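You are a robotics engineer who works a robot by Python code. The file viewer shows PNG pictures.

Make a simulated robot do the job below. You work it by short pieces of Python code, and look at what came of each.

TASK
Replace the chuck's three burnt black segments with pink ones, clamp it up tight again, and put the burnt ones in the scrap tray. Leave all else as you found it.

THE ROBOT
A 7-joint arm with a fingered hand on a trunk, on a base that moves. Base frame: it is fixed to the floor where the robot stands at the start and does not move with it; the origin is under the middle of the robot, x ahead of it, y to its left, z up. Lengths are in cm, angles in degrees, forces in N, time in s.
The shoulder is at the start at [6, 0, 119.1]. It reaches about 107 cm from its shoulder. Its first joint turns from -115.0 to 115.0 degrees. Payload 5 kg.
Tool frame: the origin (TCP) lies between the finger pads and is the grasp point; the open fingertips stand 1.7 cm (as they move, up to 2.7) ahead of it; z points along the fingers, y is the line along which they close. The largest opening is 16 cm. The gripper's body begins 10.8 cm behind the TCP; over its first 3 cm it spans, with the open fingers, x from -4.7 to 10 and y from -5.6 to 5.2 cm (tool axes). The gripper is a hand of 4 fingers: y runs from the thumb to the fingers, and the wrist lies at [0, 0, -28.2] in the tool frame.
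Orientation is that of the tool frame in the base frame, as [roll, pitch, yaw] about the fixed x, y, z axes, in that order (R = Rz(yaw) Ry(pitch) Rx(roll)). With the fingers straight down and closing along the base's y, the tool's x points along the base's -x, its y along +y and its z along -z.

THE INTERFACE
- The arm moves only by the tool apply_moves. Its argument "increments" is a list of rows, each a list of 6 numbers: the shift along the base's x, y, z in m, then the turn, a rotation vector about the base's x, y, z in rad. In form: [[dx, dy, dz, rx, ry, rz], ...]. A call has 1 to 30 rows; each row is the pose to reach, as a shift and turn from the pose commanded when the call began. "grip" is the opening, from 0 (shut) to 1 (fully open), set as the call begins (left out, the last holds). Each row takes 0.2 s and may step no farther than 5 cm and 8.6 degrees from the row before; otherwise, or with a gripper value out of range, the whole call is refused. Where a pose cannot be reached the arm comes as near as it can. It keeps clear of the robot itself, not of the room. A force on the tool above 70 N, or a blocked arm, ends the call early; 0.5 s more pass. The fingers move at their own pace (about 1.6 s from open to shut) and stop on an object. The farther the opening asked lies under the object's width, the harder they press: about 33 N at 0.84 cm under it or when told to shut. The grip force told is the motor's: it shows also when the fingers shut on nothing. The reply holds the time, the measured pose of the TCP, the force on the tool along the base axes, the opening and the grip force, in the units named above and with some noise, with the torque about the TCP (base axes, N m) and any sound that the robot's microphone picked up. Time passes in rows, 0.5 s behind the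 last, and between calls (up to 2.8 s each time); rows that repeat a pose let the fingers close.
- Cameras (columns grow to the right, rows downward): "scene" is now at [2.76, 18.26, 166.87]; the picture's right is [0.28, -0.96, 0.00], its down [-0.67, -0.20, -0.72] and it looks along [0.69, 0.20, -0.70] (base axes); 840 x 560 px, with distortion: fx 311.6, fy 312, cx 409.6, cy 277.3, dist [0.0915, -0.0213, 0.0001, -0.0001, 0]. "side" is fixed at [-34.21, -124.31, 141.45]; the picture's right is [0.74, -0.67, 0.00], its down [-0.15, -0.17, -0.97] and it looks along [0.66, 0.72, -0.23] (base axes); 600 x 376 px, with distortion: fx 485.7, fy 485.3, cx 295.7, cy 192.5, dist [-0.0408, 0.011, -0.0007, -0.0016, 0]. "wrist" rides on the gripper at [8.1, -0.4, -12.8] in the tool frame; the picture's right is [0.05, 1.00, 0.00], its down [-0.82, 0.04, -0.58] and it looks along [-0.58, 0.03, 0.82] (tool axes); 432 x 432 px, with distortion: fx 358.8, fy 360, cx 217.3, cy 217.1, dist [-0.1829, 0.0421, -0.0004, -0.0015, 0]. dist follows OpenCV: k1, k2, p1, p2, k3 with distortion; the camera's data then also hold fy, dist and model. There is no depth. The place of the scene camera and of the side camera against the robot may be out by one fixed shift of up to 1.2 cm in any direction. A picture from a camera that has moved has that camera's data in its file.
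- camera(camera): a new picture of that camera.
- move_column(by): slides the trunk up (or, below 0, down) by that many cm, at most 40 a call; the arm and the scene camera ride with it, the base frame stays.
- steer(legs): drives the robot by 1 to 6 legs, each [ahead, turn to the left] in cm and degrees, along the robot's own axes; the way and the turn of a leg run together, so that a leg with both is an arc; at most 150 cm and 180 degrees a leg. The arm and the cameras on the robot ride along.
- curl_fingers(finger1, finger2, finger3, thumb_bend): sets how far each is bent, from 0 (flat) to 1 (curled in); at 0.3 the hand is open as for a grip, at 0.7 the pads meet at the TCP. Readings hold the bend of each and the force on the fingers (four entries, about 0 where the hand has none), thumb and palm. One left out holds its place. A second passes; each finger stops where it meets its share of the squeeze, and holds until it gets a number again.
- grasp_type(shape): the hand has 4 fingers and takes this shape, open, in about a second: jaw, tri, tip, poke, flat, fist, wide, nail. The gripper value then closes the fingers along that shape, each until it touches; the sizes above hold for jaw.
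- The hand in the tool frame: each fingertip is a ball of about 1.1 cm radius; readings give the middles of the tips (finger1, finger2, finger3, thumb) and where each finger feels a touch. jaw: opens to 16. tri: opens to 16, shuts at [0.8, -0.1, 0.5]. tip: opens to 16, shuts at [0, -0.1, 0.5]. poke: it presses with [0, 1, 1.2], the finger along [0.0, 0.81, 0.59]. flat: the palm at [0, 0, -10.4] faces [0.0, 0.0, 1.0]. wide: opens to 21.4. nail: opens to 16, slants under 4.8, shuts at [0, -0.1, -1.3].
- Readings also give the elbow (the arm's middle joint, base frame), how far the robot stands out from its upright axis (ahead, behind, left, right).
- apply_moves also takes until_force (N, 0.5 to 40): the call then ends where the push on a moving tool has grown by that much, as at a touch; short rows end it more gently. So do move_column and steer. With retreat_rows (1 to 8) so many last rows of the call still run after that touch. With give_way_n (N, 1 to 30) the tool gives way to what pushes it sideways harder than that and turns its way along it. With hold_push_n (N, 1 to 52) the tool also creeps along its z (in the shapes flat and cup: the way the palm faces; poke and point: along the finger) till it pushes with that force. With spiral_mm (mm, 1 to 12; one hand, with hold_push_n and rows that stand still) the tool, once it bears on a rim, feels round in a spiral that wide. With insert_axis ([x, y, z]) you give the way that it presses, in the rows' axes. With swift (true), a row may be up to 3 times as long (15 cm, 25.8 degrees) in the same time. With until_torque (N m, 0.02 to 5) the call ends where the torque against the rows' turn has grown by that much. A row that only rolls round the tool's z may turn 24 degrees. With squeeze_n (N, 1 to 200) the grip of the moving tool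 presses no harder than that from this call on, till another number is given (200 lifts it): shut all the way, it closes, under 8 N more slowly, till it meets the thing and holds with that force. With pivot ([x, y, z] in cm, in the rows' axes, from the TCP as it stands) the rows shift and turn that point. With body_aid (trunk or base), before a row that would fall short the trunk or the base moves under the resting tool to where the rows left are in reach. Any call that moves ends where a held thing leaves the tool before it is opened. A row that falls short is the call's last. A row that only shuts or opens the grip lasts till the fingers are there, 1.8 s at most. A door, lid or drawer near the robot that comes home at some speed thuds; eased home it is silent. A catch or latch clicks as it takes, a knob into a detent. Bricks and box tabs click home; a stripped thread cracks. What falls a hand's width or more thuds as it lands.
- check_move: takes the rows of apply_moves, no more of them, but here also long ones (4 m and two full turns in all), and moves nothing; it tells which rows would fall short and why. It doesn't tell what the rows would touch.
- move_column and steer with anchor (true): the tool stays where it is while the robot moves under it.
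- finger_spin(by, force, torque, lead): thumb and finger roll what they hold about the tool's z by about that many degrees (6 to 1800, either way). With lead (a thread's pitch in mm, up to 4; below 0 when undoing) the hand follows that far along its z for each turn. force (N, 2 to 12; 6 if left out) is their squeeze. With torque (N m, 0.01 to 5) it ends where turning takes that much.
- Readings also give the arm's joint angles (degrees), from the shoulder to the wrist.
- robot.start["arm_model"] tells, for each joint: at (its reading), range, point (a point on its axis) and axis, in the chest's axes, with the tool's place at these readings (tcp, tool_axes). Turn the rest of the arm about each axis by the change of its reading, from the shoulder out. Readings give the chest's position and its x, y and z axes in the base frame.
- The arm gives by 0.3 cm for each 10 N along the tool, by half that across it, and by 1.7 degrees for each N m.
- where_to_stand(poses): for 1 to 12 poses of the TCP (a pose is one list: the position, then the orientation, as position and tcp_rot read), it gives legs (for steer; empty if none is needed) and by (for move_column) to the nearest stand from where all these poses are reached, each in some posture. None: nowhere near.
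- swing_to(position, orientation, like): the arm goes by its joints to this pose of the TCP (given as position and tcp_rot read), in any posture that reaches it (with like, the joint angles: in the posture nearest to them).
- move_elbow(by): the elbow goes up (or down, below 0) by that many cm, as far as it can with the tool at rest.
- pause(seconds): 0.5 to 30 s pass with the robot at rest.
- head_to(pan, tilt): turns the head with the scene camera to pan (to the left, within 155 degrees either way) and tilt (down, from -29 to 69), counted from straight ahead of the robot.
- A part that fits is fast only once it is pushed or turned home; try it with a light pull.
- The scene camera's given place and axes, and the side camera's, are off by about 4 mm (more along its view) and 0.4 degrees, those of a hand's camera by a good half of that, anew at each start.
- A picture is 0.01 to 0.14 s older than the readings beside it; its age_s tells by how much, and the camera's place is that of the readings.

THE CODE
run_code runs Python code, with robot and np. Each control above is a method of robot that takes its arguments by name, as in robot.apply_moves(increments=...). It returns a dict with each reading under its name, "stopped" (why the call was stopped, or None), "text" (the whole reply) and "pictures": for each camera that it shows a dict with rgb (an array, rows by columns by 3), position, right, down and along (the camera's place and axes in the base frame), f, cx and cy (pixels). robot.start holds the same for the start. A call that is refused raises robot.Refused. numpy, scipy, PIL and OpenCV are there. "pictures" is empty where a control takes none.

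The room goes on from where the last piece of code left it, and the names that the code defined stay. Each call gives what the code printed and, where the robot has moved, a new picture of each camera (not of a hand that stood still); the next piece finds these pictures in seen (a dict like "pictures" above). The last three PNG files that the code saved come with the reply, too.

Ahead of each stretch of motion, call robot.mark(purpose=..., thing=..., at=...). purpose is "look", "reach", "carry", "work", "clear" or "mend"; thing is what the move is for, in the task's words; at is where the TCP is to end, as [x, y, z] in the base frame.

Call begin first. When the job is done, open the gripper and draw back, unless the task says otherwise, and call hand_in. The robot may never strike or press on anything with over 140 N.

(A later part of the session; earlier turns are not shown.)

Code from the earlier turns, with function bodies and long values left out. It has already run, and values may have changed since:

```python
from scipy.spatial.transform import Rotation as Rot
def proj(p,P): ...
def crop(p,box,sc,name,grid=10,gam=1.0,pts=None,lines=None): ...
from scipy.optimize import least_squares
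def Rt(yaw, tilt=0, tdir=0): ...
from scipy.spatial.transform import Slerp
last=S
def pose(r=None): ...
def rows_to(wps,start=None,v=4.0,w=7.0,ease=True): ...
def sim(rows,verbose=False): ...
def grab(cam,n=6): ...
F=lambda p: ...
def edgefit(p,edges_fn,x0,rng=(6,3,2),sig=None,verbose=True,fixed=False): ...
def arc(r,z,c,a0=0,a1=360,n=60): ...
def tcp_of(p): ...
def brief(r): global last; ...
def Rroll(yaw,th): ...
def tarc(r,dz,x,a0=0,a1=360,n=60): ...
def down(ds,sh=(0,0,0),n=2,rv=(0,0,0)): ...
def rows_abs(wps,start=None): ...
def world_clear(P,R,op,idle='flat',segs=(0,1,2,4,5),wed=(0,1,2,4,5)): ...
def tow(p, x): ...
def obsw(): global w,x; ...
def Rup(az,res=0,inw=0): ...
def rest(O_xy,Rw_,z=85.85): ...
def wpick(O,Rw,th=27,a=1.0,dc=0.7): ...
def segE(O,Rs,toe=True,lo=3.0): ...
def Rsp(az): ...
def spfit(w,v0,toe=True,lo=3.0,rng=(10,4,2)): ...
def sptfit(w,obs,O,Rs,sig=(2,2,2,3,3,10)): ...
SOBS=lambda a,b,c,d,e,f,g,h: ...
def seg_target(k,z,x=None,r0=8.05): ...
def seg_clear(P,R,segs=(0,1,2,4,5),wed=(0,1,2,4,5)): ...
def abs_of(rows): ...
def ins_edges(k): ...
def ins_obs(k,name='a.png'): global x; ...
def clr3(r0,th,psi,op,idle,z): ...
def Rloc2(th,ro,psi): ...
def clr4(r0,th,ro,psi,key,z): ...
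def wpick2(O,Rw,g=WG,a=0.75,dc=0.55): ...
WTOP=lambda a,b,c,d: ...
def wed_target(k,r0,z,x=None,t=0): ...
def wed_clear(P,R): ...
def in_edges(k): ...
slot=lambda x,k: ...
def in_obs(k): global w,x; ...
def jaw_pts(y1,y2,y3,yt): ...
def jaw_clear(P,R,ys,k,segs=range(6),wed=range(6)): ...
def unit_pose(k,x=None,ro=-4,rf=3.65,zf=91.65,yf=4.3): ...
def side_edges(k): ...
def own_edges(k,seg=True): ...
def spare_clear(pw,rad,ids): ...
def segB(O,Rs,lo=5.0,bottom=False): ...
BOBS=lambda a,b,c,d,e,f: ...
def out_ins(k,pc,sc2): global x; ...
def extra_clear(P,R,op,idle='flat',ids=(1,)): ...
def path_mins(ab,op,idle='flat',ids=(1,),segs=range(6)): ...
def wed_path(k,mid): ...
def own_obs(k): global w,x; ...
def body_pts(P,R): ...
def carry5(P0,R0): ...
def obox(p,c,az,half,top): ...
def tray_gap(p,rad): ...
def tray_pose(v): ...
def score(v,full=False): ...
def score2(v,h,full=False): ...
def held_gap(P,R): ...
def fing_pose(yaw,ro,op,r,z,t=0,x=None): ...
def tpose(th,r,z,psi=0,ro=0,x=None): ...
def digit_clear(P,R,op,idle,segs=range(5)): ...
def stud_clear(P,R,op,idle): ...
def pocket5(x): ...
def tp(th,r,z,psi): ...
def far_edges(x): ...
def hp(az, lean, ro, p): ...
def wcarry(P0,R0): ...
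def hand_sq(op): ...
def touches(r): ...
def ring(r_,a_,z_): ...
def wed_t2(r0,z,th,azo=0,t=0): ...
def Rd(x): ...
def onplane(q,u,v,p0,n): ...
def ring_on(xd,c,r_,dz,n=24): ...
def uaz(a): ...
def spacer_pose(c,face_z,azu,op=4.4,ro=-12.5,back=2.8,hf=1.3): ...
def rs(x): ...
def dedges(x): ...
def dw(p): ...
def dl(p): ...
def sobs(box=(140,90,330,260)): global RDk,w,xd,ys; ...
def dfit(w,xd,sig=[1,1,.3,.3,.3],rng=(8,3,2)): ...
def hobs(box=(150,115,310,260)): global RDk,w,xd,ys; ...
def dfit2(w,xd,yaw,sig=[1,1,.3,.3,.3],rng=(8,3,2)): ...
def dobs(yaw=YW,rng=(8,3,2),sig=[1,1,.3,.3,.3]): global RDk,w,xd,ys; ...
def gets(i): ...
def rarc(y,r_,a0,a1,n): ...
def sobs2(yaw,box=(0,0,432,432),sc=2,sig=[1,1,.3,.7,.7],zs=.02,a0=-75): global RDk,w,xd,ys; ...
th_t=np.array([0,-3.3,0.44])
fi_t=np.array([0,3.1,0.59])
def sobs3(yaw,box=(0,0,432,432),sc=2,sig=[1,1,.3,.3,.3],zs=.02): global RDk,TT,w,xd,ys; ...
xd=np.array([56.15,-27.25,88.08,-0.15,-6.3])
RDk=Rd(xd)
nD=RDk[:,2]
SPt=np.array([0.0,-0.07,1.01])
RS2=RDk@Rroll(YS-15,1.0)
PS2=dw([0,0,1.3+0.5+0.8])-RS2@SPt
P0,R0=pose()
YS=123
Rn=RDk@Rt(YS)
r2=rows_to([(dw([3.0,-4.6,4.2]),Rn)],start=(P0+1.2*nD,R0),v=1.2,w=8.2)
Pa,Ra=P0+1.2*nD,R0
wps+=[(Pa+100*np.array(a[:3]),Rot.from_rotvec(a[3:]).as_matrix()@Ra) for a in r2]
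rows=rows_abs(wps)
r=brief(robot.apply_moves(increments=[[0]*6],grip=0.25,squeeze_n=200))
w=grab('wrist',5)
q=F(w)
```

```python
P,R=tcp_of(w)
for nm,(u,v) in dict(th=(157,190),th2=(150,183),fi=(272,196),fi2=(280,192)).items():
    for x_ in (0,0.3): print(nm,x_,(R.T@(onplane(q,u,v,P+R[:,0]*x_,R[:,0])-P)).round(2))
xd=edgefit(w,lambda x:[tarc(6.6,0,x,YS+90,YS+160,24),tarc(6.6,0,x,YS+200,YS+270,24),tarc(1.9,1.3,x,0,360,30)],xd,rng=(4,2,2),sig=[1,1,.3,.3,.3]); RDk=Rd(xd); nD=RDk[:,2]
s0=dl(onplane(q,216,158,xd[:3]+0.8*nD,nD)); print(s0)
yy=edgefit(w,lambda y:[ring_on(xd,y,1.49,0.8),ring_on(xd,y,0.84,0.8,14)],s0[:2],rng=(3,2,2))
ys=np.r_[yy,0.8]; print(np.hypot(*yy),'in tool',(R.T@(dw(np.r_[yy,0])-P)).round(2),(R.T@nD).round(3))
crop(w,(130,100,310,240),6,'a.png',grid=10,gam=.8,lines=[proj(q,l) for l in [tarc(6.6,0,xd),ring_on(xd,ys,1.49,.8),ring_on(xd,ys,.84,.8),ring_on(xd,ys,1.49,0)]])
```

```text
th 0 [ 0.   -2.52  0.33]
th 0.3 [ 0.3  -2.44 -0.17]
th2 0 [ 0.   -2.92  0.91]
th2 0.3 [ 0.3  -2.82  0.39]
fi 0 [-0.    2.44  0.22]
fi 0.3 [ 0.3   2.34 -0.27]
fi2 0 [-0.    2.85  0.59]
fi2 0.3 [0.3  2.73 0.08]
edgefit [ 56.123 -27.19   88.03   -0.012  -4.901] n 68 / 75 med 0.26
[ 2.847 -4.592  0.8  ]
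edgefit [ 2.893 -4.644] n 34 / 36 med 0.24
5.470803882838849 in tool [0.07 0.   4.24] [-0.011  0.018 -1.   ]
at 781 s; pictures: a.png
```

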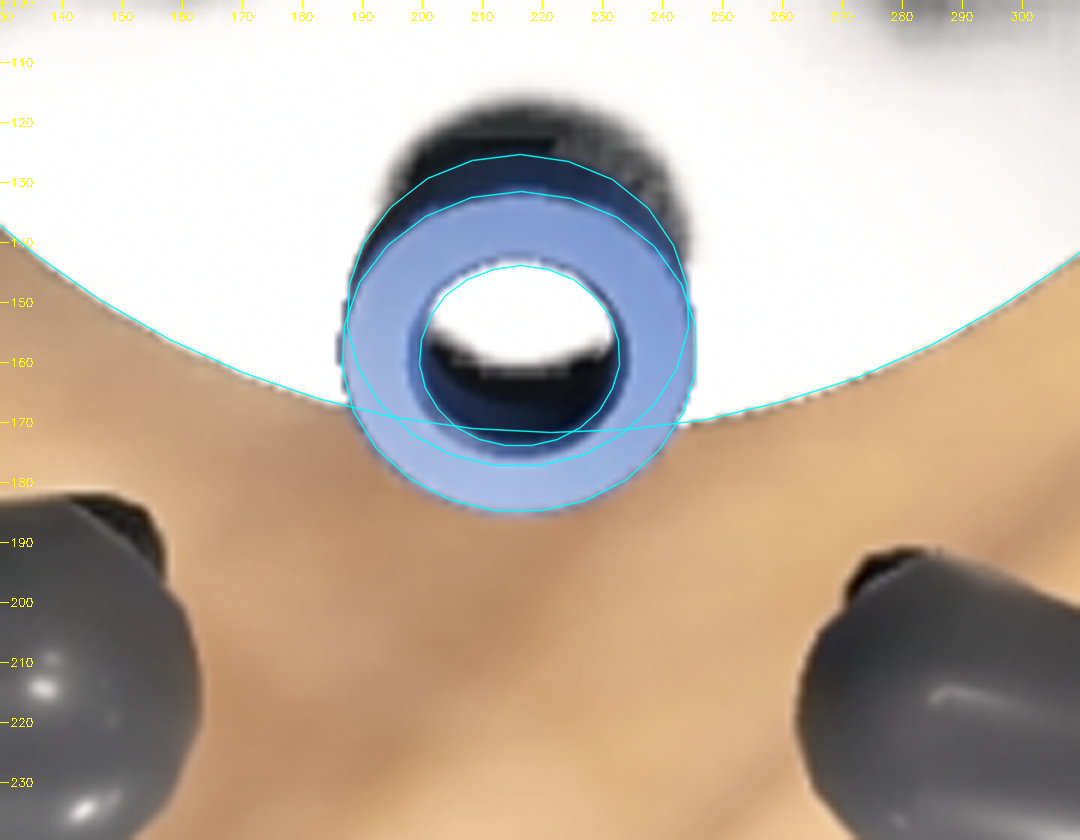

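```python
P0,R0=pose(); zt=R0[:,2]
sh=R0@np.array([0.08,0.1,0])
rows=[[float(a) for a in np.r_[(sh*min(1,(i+1)/2)+zt*d)/100,0,0,0]] for i,d in enumerate([0.5,1.3,2.2,3.0,3.5,3.8,4.0,4.15,4.3,4.42,4.54,4.66])]
r=brief(robot.apply_moves(increments=rows,until_force=2.5))
w=grab('wrist',5); q=F(w); P,R=tcp_of(w); print(dl(P).round(2))
crop(w,(110,120,330,280),5,'a.png',grid=10,gam=.8,lines=[proj(q,l) for l in [tarc(6.6,0,xd),ring_on(xd,ys,1.49,.8)]])
crop(grab('side',8),(275,225,345,290),12,'b.png')
```

```text
None [59.22, -31.83, 87.92] [174.8, 3.3, 123.2] F [0.6, 0.0, 1.1] T [-0.01, 0.03, 0.01] open 3.94 [0.0, 0.1, 0.1, 0.1, 1.1] [0.01, 3.02, -1.14] [-0.02, -3.27, -1.44] idle 12.57 12.44 ['touch: [-, -, -, [0.05, -3.31, -0.23]]']
[ 2.92 -4.55 -0.45]
at 784 s; pictures: scene, wrist, side, a.png, b.png
```

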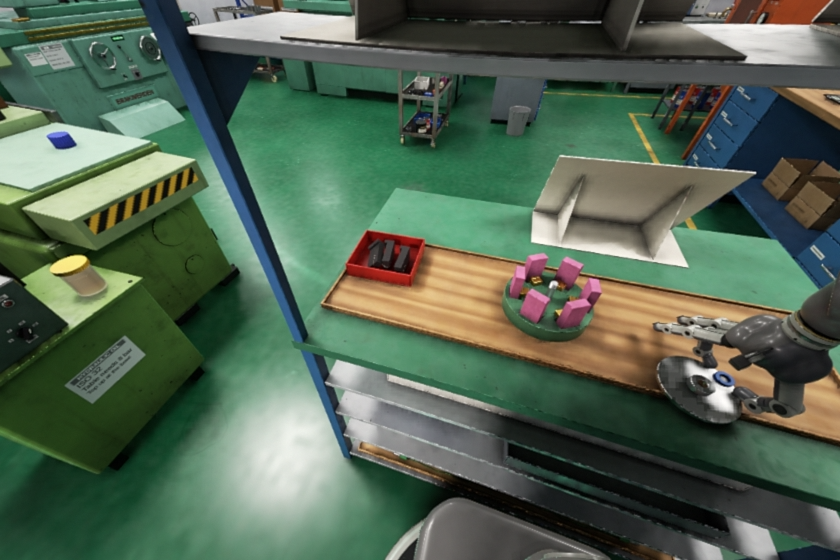

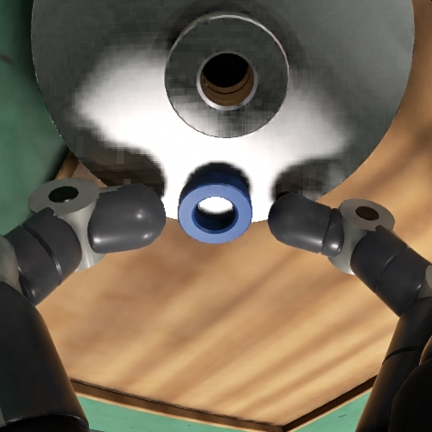

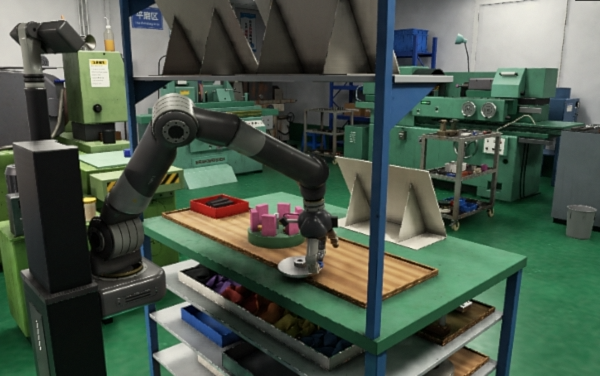

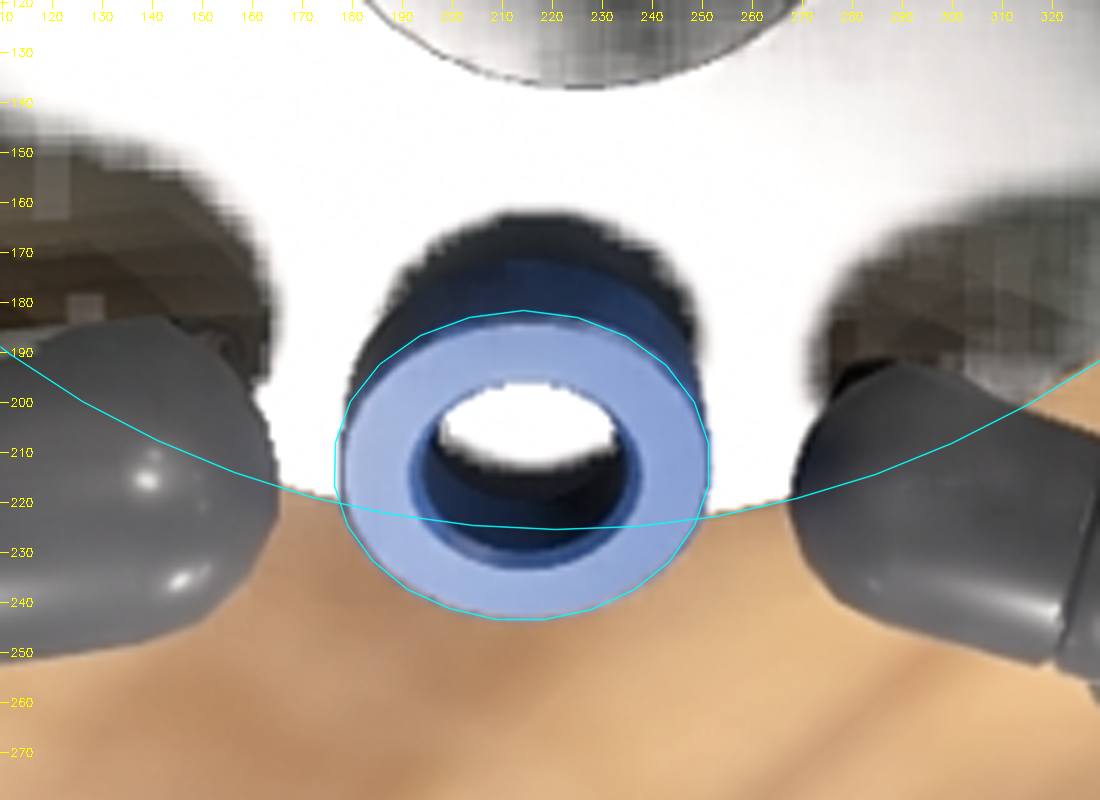

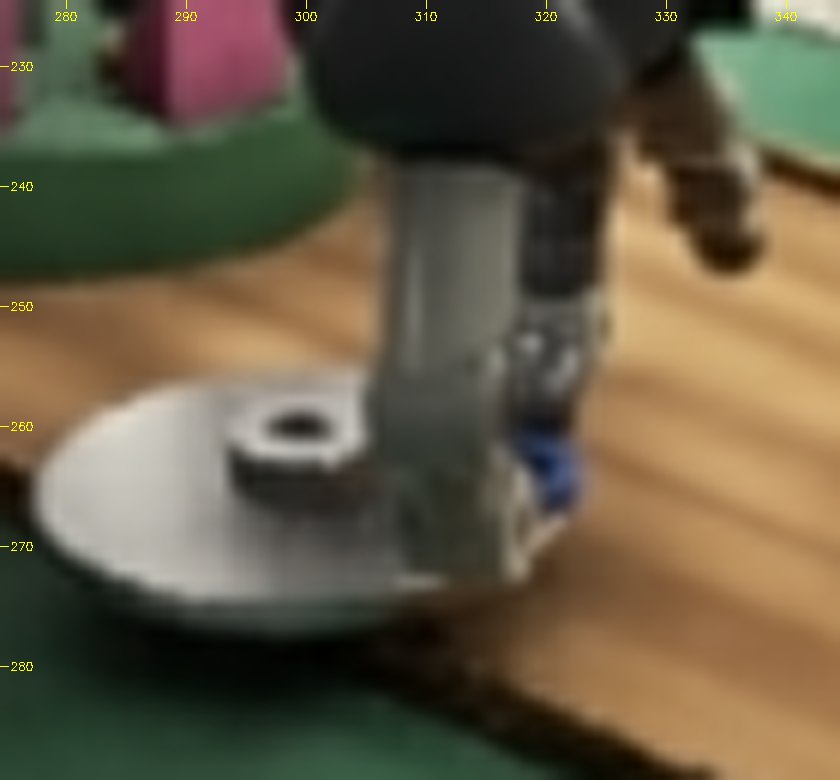

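```python
x2=edgefit(w,lambda x:[tarc(6.6,0,x,YS+60,YS+135,24),tarc(6.6,0,x,YS+168,YS+192,8),tarc(6.6,0,x,YS+225,YS+300,24),tarc(1.9,1.3,x,0,360,30),tarc(.97,1.3,x,0,360,16)],xd,rng=(6,3,2),sig=[1,1,1,3,3])
n2=Rd(x2)[:,2]; print('normal in tool',(R.T@n2).round(3))
for i in (1,3): print((Rd(x2).T@(P+R@np.array(last['fingertips'][i])-x2[:3])).round(2))
yy=edgefit(w,lambda y:[ring_on(x2,y,1.49,y[2]),ring_on(x2,y,0.84,y[2],14)],ys,rng=(4,2,2))
crop(w,(0,0,432,280),2.5,'a.png',grid=20,gam=.8,lines=[proj(q,l) for l in [tarc(6.6,0,x2),tarc(1.9,1.3,x2),ring_on(x2,yy,1.49,yy[2])]])
```

```text
edgefit [ 56.194 -27.25   88.059   1.795  -3.608] n 84 / 97 med 0.43
normal in tool [-0.049  0.017 -0.999]
[ 5.33 -2.8   0.93]
[ 0.08 -6.27  1.12]
edgefit [ 2.825 -4.515  1.009] n 28 / 36 med 0.28
at 784 s; pictures: a.png
```

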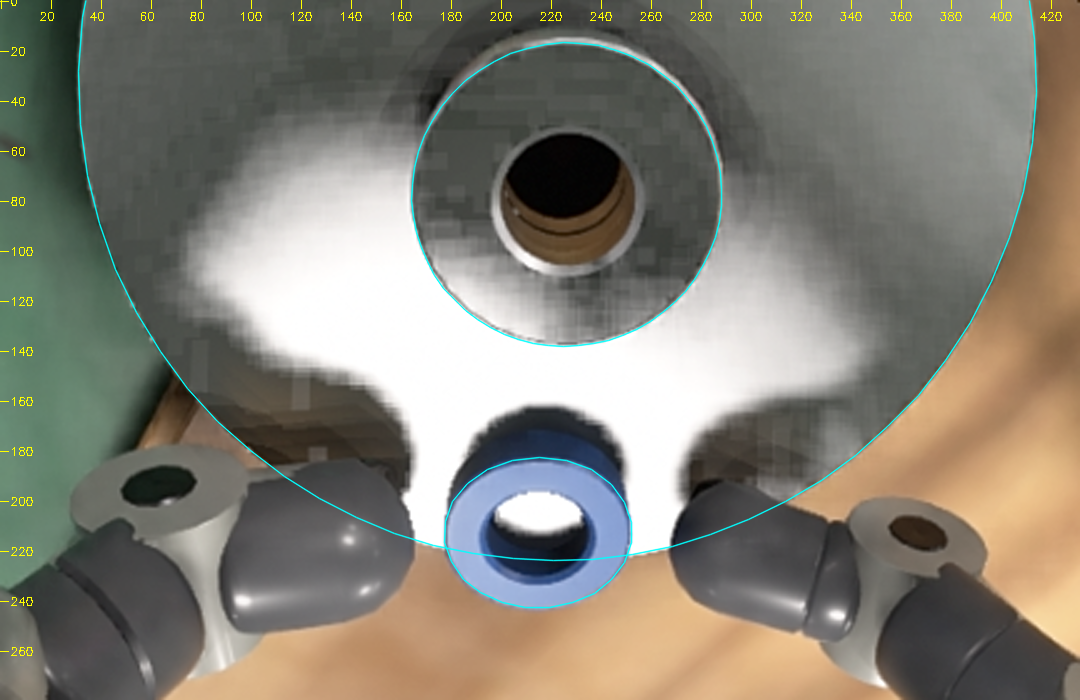

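```python
P0,R0=pose()
rv=-np.radians(2.2)*0  # placeholder
rv=np.radians(2.2)*R0[:,0]
print('finger moves',(Rot.from_rotvec(rv).as_matrix()@R0@[0,6.3,0]-R0@[0,6.3,0]).round(2))
rows=[[0,0,0,*[float(a) for a in rv*t]] for t in (.5,1,1)]
r=brief(robot.apply_moves(increments=rows,pivot=[float(a) for a in R0@[0,-3.3,-0.23]]))
```

```text
finger moves [ 0.02 -0.   -0.24]
None [59.17, -31.7, 87.87] [177.2, 3.2, 122.7] F [-0.6, 0.1, 1.0] T [0.03, -0.02, 0.0] open 3.92 [0.0, 1.6, 0.0, 0.0, 0.0] [0.01, 3.02, -1.14] [-0.02, -3.27, -1.44] idle 12.57 12.44 ['touch: [-, [0.61, 2.46, -0.11], -, -]']
at 785 s; pictures: scene, wrist, side
```

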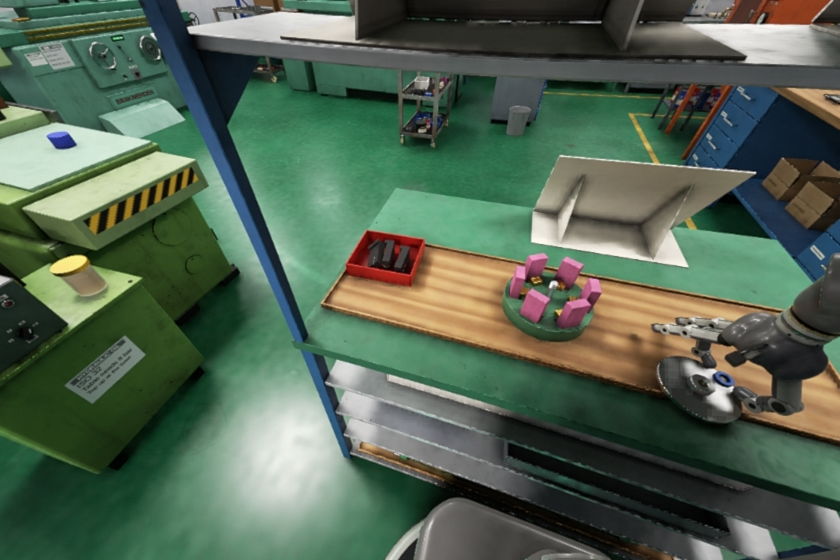

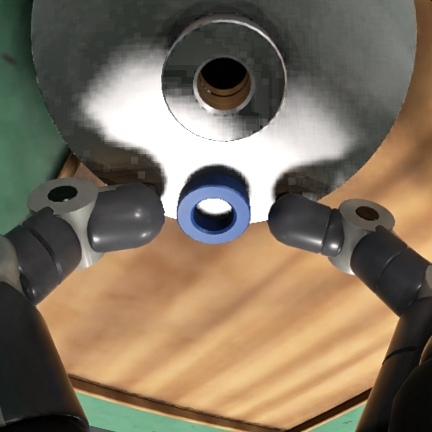

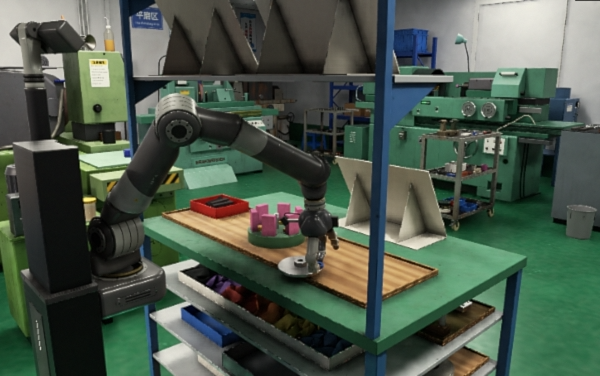

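```python
P0,R0=pose()
rv=0.05*R0[:,1]; sh=0.12*R0[:,2]
rows=[[float(a) for a in np.r_[sh*t/100,rv*t]] for t in (.4,.8,1,1,1,1,1,1)]
r=brief(robot.apply_moves(increments=rows,grip=0.0,squeeze_n=5)); print(r['finger_force'])
w=grab('wrist',5); crop(w,(110,120,330,280),5,'a.png',grid=10,gam=.8)
```

```text
None [59.25, -31.6, 87.82] [177.2, 0.4, 123.2] F [-0.05, 0.08, 2.25] T [0.04, -0.01, 0.01] open 2.56 [0.0, 4.1, 0.0, 0.0, 3.5] [-0.12, 2.18, -1.19] [-0.05, -2.71, -1.35] idle 10.3 10.29 ['touch: [-, [0.05, 1.54, -0.95], -, [-0.04, -1.7, -1.08]]']
5.0
at 787 s; pictures: scene, wrist, side, a.png
```

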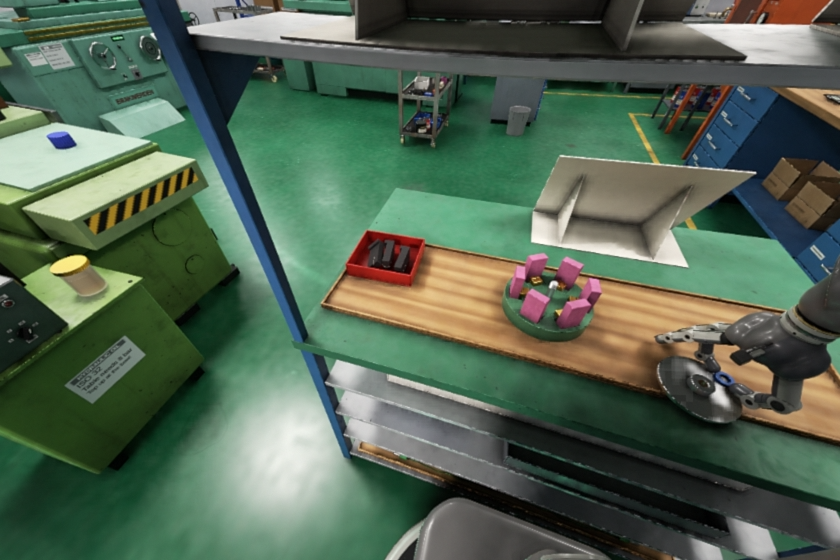

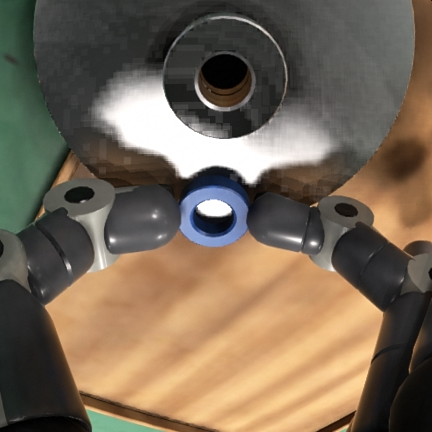

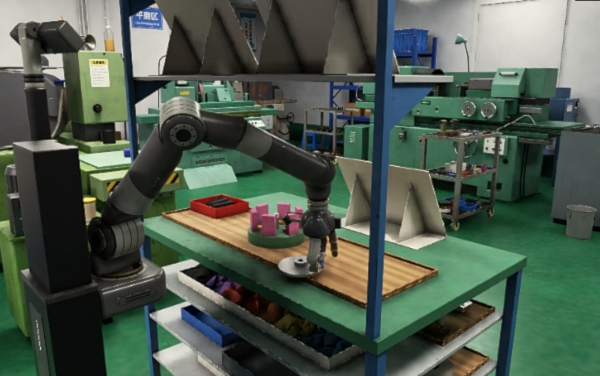

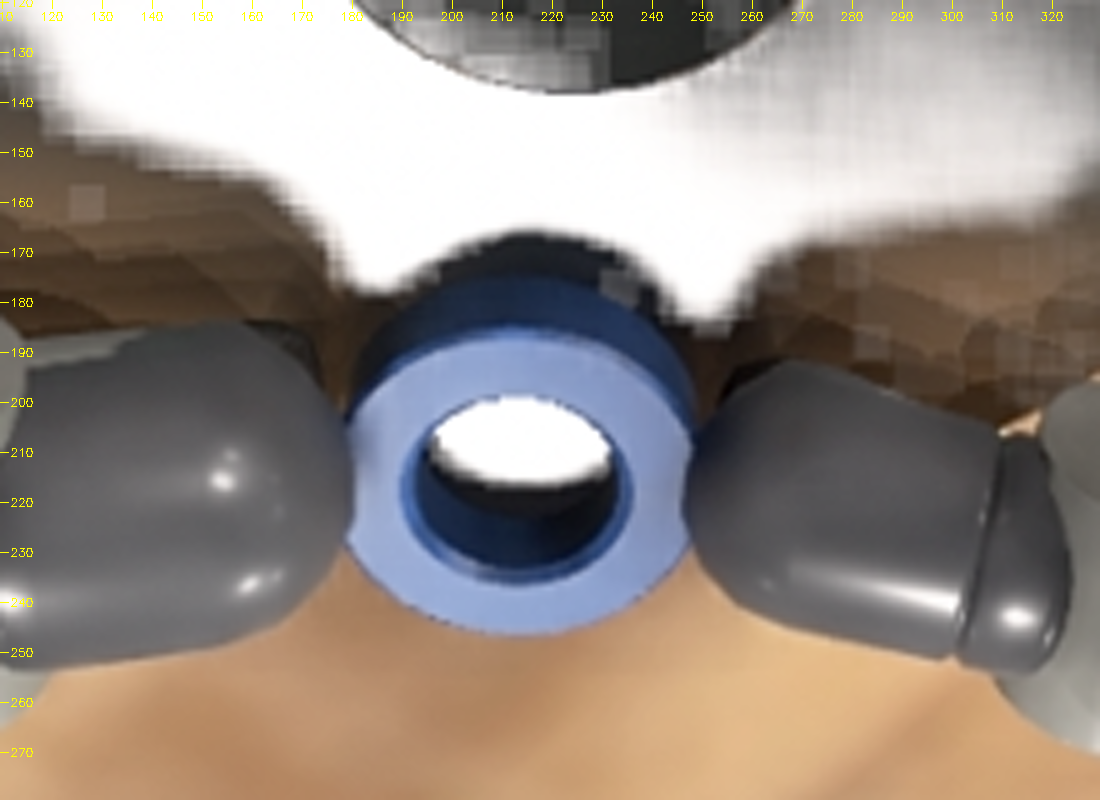

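```python
P,R=tcp_of(w); P0,R0=pose()
yy=edgefit(w,lambda y:[arc(1.49,y[2],y[:2],-60,60,12)@R.T+P,arc(1.49,y[2],y[:2],120,240,12)@R.T+P,arc(.84,y[2],y[:2],0,360,16)@R.T+P],[-0.05,-0.08,-1.0],rng=(4,2,2),sig=[1,1,.1])
SPt=np.r_[yy[:2],yy[2]+0.8]; print(SPt)
xd=np.array([56.15,-27.25,88.07,-0.15,-6.0]); RDk=Rd(xd); nD=RDk[:,2]
RS2=RDk@Rroll(YS-8,1.5)
PS2=dw([0,0,1.3+0.8])-RS2@SPt
robot.mark(purpose='mend',thing="blue spacer back onto the disc's hub",at=[float(a) for a in PS2-0.8*nD])
r=brief(robot.apply_moves(increments=rows_abs([(P0+[0,0,a],R0) for a in (0.5,1.3,2.1)])))
if r['opening']>2.3 and min(r['finger forces'][1],r['finger forces'][4])>1.5:
    lat_=(PS2-P0)-((PS2-P0)@nD)*nD
    rows=rows_to([(PS2+0.15*nD-0.75*lat_,R0),(PS2,RS2)],v=1.2,w=4); sim(rows)
    r=brief(robot.apply_moves(increments=rows+[rows[-1]]))
w=grab('wrist',5); q=F(w); crop(w,(0,0,432,432),2,'a.png',grid=20,gam=.8,lines=[proj(q,l) for l in [tarc(6.6,0,xd),tarc(1.9,1.3,xd)]])
```

```text
edgefit [-0.12  -0.091 -0.635] n 19 / 37 med 0.31
[-0.12  -0.091  0.165]
None [59.16, -31.73, 89.78] [177.2, 0.4, 123.3] F [-0.1, 0.2, 0.6] T [0.01, -0.01, 0.02] open 2.25 [0.1, 3.2, 0.0, 0.1, 3.7] [-0.06, 2.01, -1.17] [-0.01, -2.57, -1.37] idle 9.95 9.94 ['touch: [-, [-0.1, 1.23, -0.75], -, [-0.07, -1.67, -0.34]]']
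at 788 s; pictures: scene, wrist, side, a.png
```

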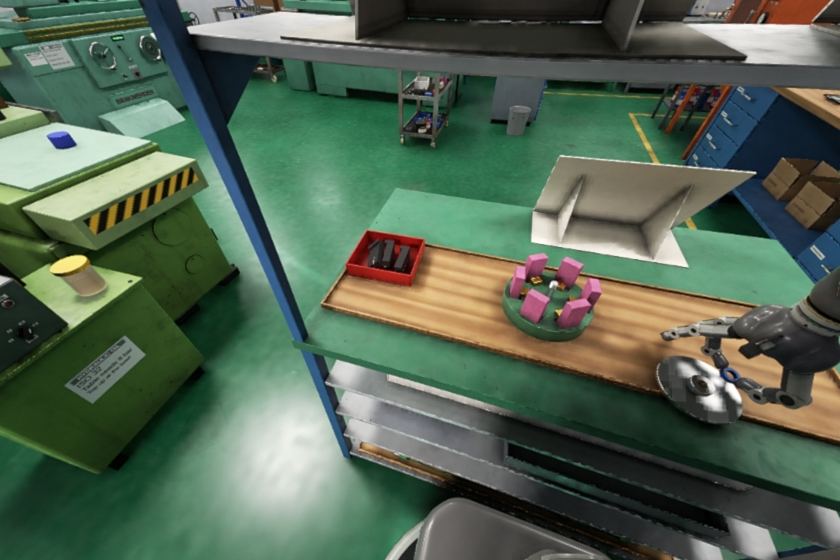

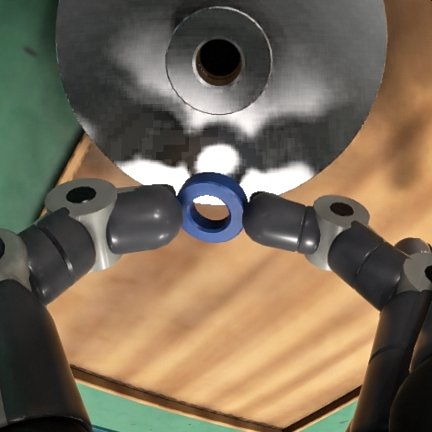

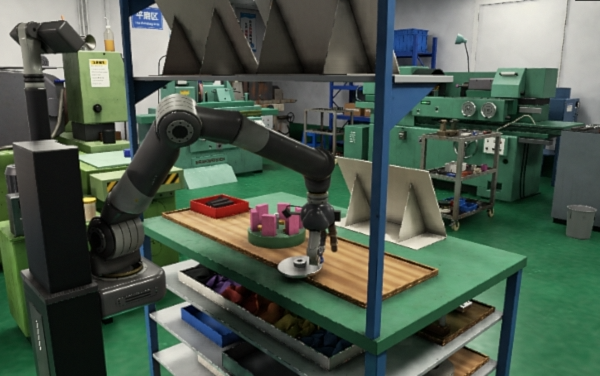

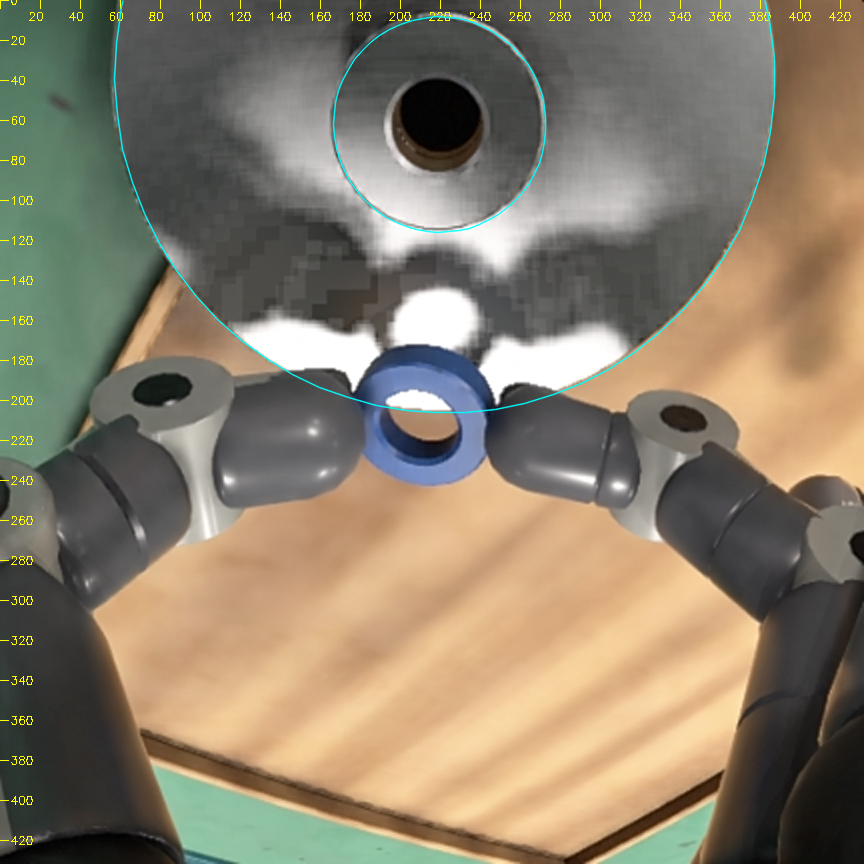

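```python
P,R=tcp_of(w); P0,R0=pose()
def ringT(y,r_,dz,a0=0,a1=360,n=16):
    return (arc(r_,dz,[0,0],a0,a1,n)@Rot.from_rotvec(np.radians([y[3],y[4],0])).as_matrix().T+y[:3])@R.T+P
yT=edgefit(w,lambda y:[ringT(y,1.49,0,110,250,16),ringT(y,1.49,0.8,-55,55,14),ringT(y,.84,0,-80,80,12),ringT(y,.84,.8,130,230,10)],[-0.05,-0.15,-0.55,-8,0],rng=(6,3,2),sig=[1,1,.3,10,10])
crop(w,(160,155,270,260),8,'a.png',grid=10,gam=.8,lines=[proj(q,l) for l in [ringT(yT,1.49,0,n=40),ringT(yT,1.49,.8,n=40),ringT(yT,.84,0,n=40),ringT(yT,.84,.8,n=40)]])
```

```text
edgefit [  0.144  -0.043  -0.597 -25.143  -5.463] n 17 / 48 med 0.33
at 788 s; pictures: a.png
```

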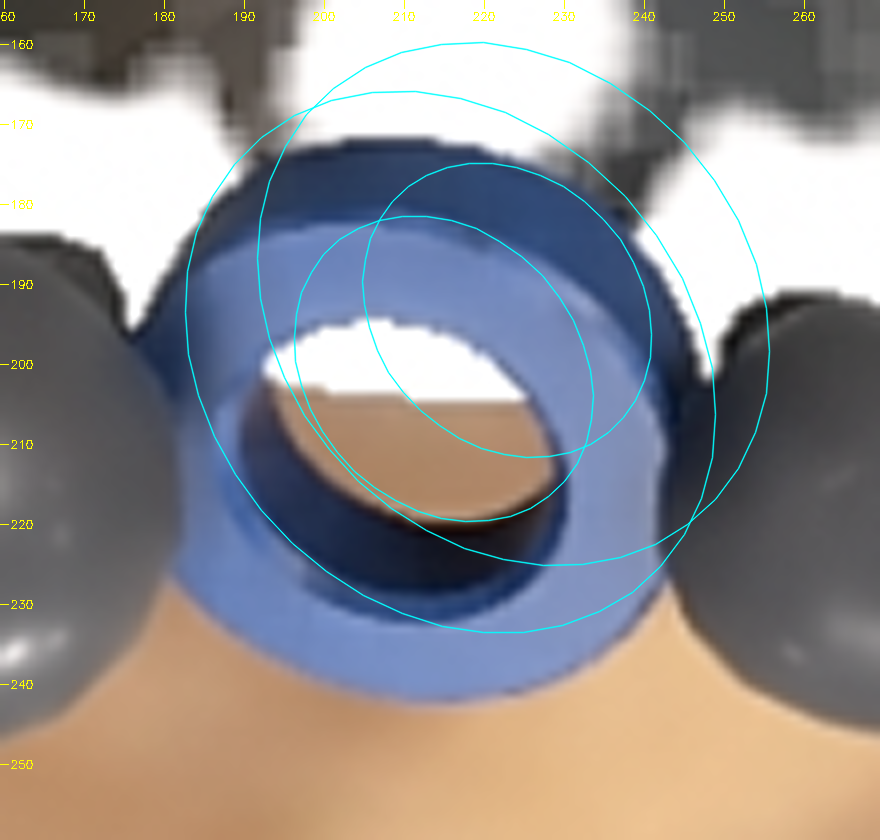

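```python
A=[((1.47,0.03),[(205,182),(220,186),(235,197),(242.5,213),(240,230),(228,239),(213,242.3),(198,239),(183,228),(186,187)]),((1.49,.77),[(208,172),(225,176),(240,187),(185,182)]),((.84,0.05),[(207,194.5),(222,201),(213,229)]),((.84,.75),[(215,220),(200,213)])]
def rs(y):
    o=[]
    for (r_,dz),pp in A:
        c=proj(q,ringT(y,r_,dz,n=720)); o+=[np.min(np.linalg.norm(c-np.array(p),axis=1)) for p in pp]
    return o
so=least_squares(rs,[-0.1,-0.2,-0.6,-8,0],x_scale=[.1,.1,.1,3,3]); yT=so.x; print(yT.round(2),np.round(so.fun,1))
crop(w,(160,155,270,260),8,'a.png',grid=10,gam=.8,lines=[proj(q,l) for l in [ringT(yT,1.49,0,n=40),ringT(yT,1.49,.8,n=40),ringT(yT,.84,0,n=40),ringT(yT,.84,.8,n=40)]])
```

```text
[ -0.33  -0.29  -0.83 -14.04   1.02] [0.3 0.6 0.5 0.8 0.2 0.3 0.6 0.9 0.5 0.9 0.3 0.1 0.4 0.1 0.9 0.9 0.6 0.2
 0.6]
at 788 s; pictures: a.png
```

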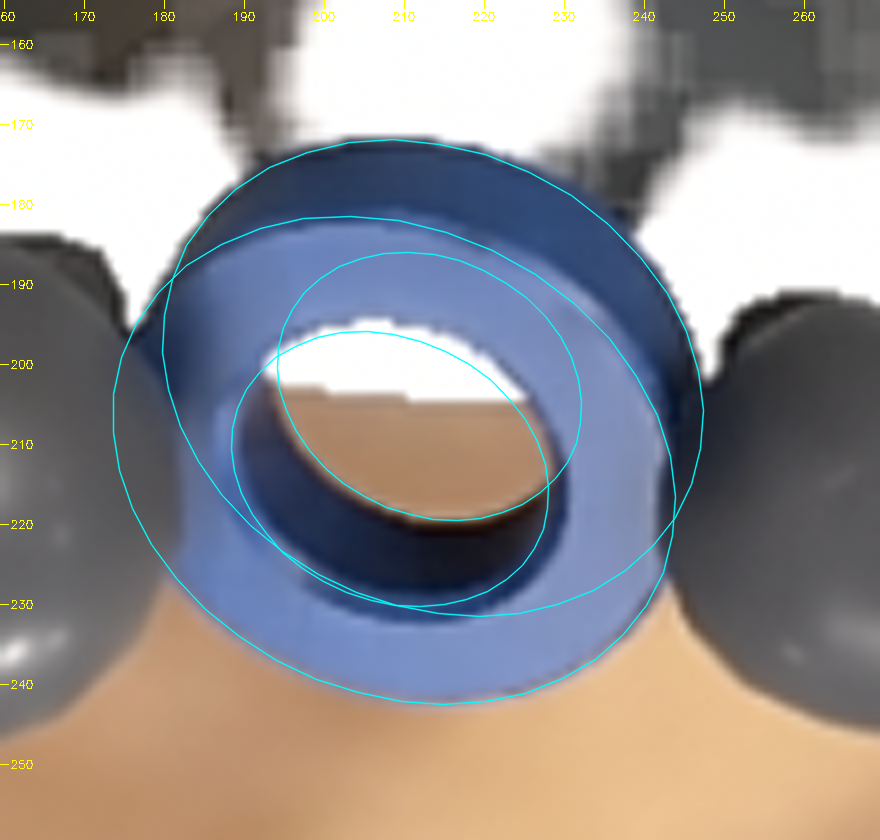

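```python
SPt=np.array([-0.22,-0.1,-0.2])
RS2=RDk@Rroll(YS-8,4)
PS2=dw([0,0,1.3+0.26+0.6])-RS2@SPt+(P0-P)
lat_=(PS2-P0)-((PS2-P0)@nD)*nD; print(dl(P0),dl(PS2))
rows=rows_to([(PS2+0.25*nD-0.85*lat_,R0),(PS2+0.2*nD-0.2*lat_,RS2),(PS2,RS2)],v=1.2,w=4); sim(rows)
r=brief(robot.apply_moves(increments=rows+[rows[-1]]))
w=grab('wrist',5); q=F(w); P,R=tcp_of(w)
xd=edgefit(w,lambda x:[tarc(6.6,0,x,YS-8-80,YS-8+80,50),tarc(6.6,0,x,YS-8+150,YS-8+210,20),tarc(1.9,1.3,x,YS-8-50,YS-8+50,14)],xd,rng=(8,3,2),sig=[1,1,.3,.3,.3]); RDk=Rd(xd)
print('spacer bottom',dl(P+R@SPt).round(2))
crop(w,(130,120,300,280),6,'a.png',grid=10,gam=.8,lines=[proj(q,l) for l in [tarc(1.9,1.3,xd),ringT(yT,1.49,0,n=40),ringT(yT,1.49,.8,n=40)]])
```

```text
[ 3.172 -4.484  1.374] [0.126 0.165 1.977]
n 7 end q [ 77.  23.  54. 108. -42.  67. -56.] max err 0.0 min shelf gap 10.6
None [56.17, -27.11, 90.03] [178.3, 2.5, 114.6] F [-0.2, -0.4, -0.5] T [0.0, -0.01, 0.0] open 2.16 [0.0, 3.3, 0.0, 0.0, 3.7] [-0.06, 2.01, -1.17] [-0.01, -2.52, -1.42] idle 9.95 9.94 ['touch: [-, [-0.28, 1.18, -0.54], -, [-0.21, -1.77, -0.21]]']
edgefit [ 56.018 -27.079  88.09    0.293  -5.724] n 79 / 81 med 0.24
spacer bottom [ 0.15 -0.12  2.03]
at 790 s; pictures: scene, wrist, side, a.png
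```

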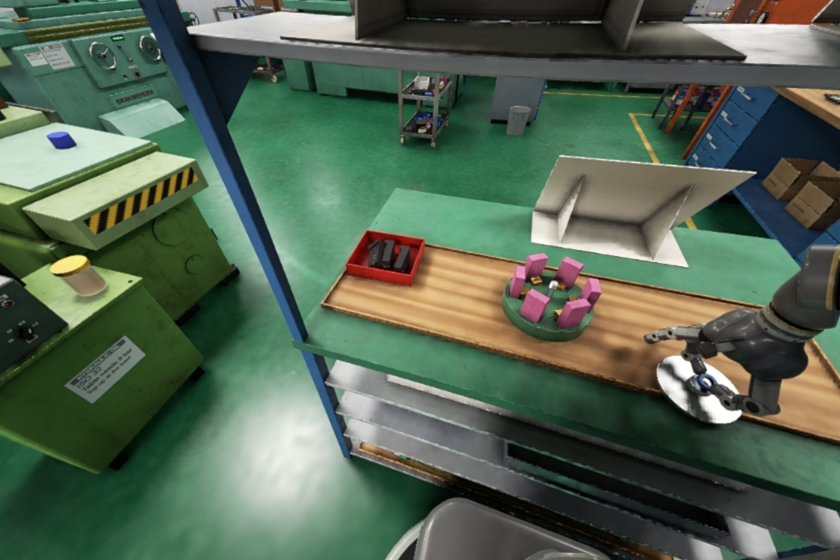

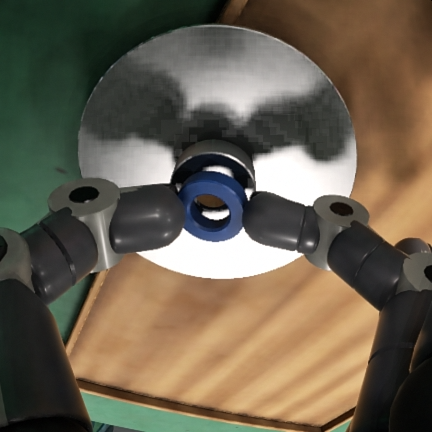

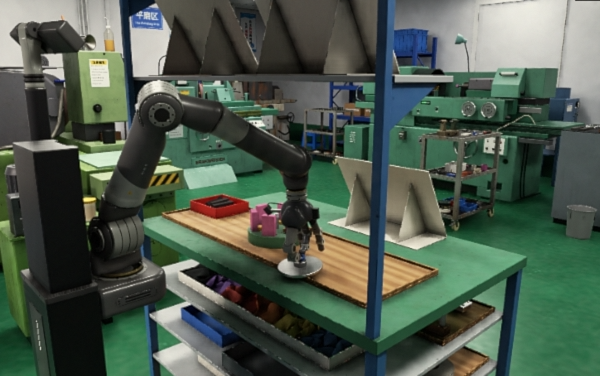

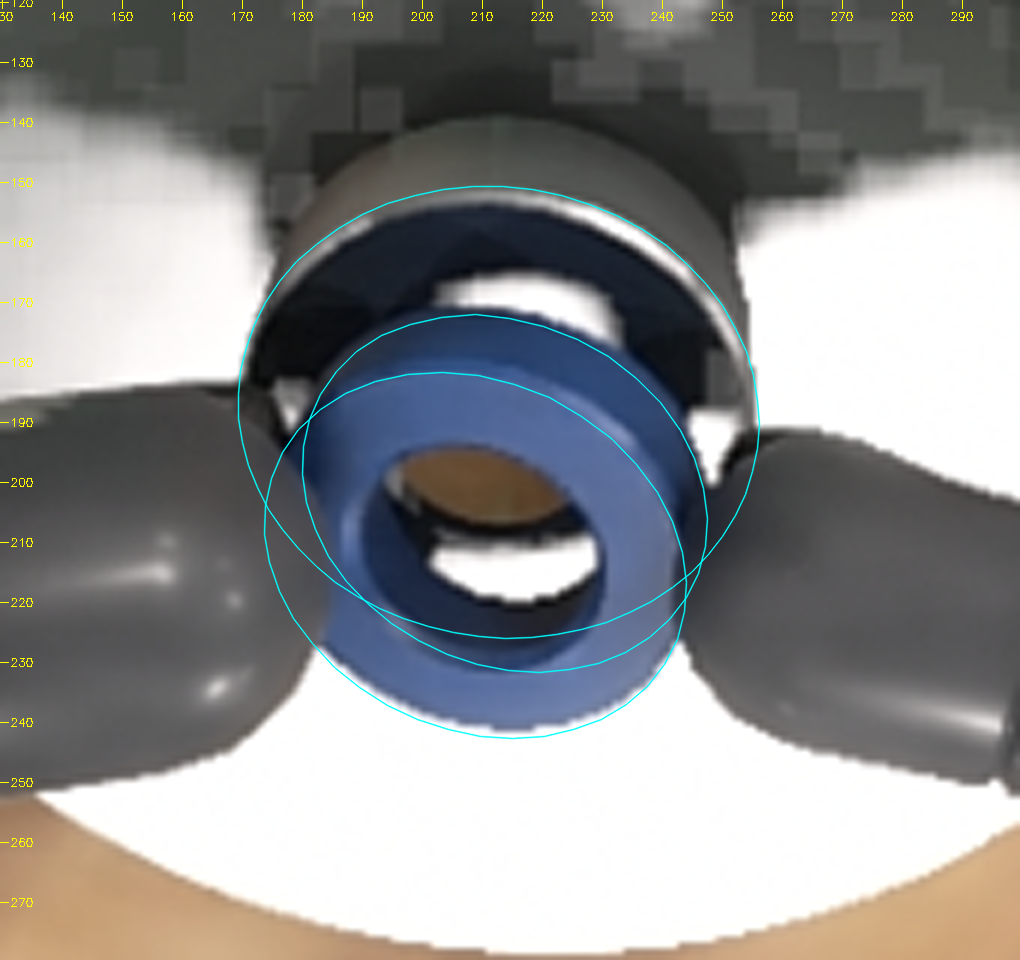

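```python
P0,R0=pose(); nD=RDk[:,2]; sh=RDk@np.array([-0.17,0.18,0])
rows=[[float(a) for a in np.r_[(sh*min(1,(i+1)/2)-nD*d)/100,0,0,0]] for i,d in enumerate([0.08,0.18,0.3,0.4,0.5,0.58,0.66])]
r=brief(robot.apply_moves(increments=rows,until_force=2.0))
w=grab('wrist',5); q=F(w); P,R=tcp_of(w)
xd=edgefit(w,lambda x:[tarc(6.6,0,x,YS-8-80,YS-8+80,50),tarc(6.6,0,x,YS-8+150,YS-8+210,20),tarc(1.9,1.3,x,YS-8-50,YS-8+50,14)],xd,rng=(8,3,2),sig=[1,1,.3,.3,.3]); RDk=Rd(xd)
print('spacer bottom',dl(P+R@SPt).round(2))
crop(w,(130,120,300,280),6,'a.png',grid=10,gam=.8,lines=[proj(q,l) for l in [tarc(1.9,1.3,xd),tarc(1.49,1.3,xd),tarc(1.49,2.1,xd)]])
```

```text
stopped in row 6: the force on the tool changed by as much as was asked; the commanded pose now lies on the row's line, as far along as the tool got [56.06, -27.03, 89.57] [178.4, 2.6, 114.7] F [-0.2, -0.2, 0.0] T [-0.01, 0.03, 0.02] open 2.15 [0.0, 3.4, 0.0, 0.0, 4.1] [-0.06, 2.01, -1.17] [-0.01, -2.52, -1.42] idle 9.95 9.94 ['touch: [-, [-0.05, 1.21, -0.69], -, [-0.09, -1.65, -0.28]]']
edgefit [ 56.088 -27.216  88.137   0.241  -5.687] n 75 / 81 med 0.24
spacer bottom [-0.02  0.06  1.7 ]
at 792 s; pictures: scene, wrist, side, a.png
```

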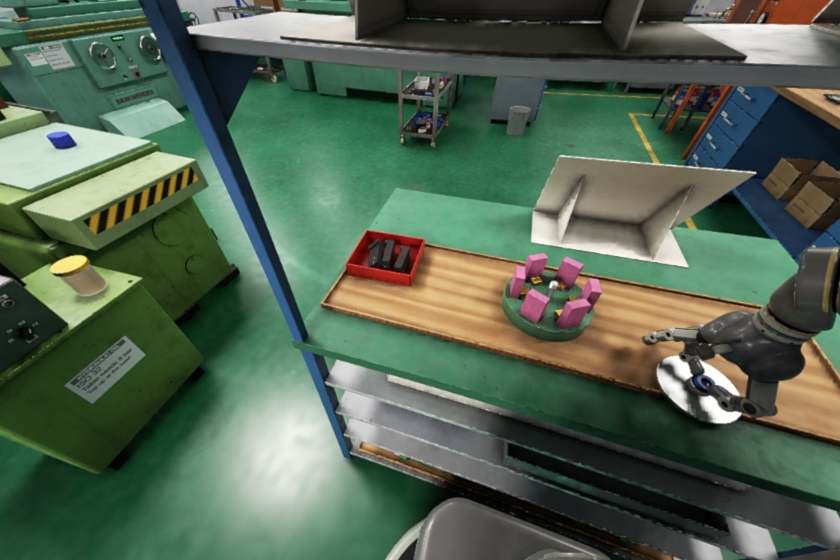

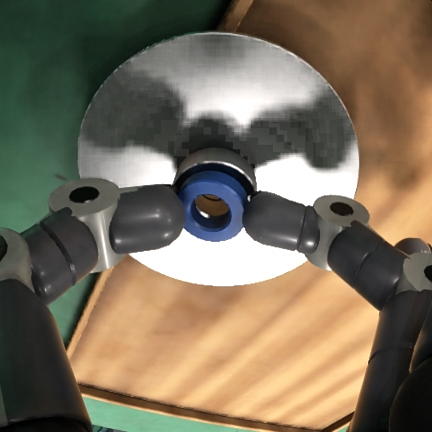

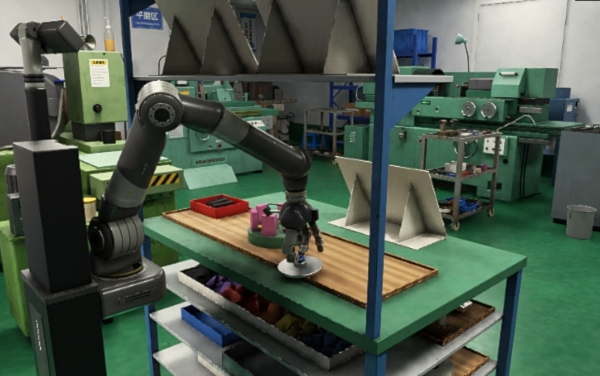

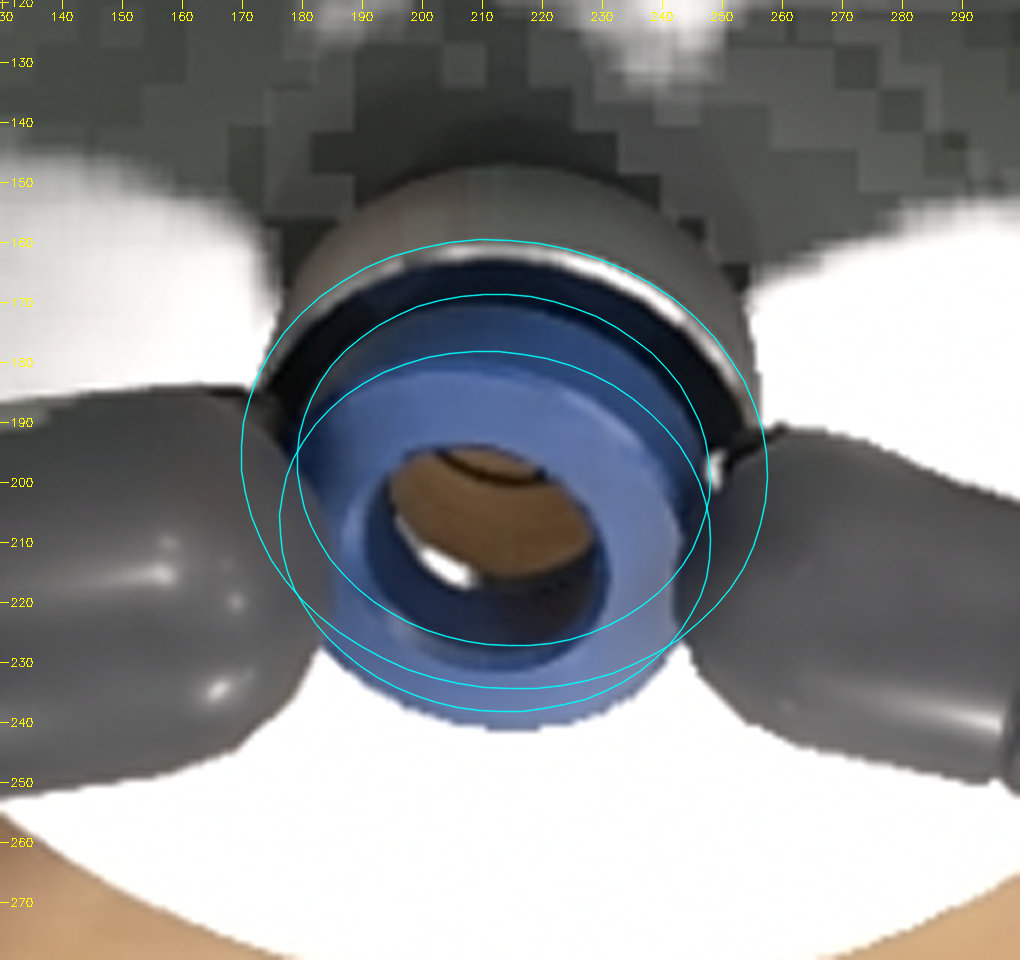

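```python
P0,R0=pose()
r=brief(robot.apply_moves(increments=rows_abs([(P0-a*nD,R0) for a in (0.08,0.16)])))
r=brief(robot.apply_moves(increments=down([0]*4),grip=0.215))
ys=np.array([0,0,2.1]); YH=YS-8
w=grab('wrist',6); q=F(w); P,R=tcp_of(w)
xd=edgefit(w,lambda x:[tarc(6.6,0,x,YH-80,YH+80,50),tarc(6.6,0,x,YH+150,YH+210,20),tarc(1.9,1.3,x,YH-50,YH+50,14)],xd,rng=(8,3,2),sig=[1,1,.3,.3,.3]); RDk=Rd(xd)
yy=edgefit(w,lambda y:[ring_on(xd,y,1.49,2.1),ring_on(xd,y,0.84,2.1,14)],[0,0],rng=(5,2,2)); ys=np.r_[yy,2.1]
crop(w,(130,120,300,280),6,'a.png',grid=10,gam=.8,lines=[proj(q,l) for l in [tarc(1.9,1.3,xd),tarc(1.49,1.3,xd),tarc(1.49,2.1,xd),tarc(.84,2.1,xd)]])
```

```text
None [56.07, -27.03, 89.55] [178.4, 2.4, 114.8] F [0.0, -0.7, 2.6] T [-0.01, 0.06, 0.03] open 2.18 [0.0, 4.0, 0.0, 0.1, 5.3] [-0.06, 2.01, -1.17] [-0.01, -2.52, -1.42] idle 9.95 9.94 ['touch: [-, [-0.09, 1.21, -0.69], -, [-0.06, -1.71, -0.25]]']
None [55.98, -26.85, 89.59] [178.3, 2.5, 114.8] F [0.03, 0.1, 0.64] T [0.02, -0.04, 0.01] open 3.42 [0.1, 0.1, 0.0, 0.0, 0.0] [0.03, 2.78, -1.2] [0.03, -2.96, -1.36] idle 12.43 12.49 []
edgefit [ 56.038 -27.226  88.133   0.184  -5.742] n 78 / 81 med 0.22
edgefit [-0.005  0.02 ] n 32 / 36 med 0.53
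at 794 s; pictures: scene, wrist, side, a.png
```

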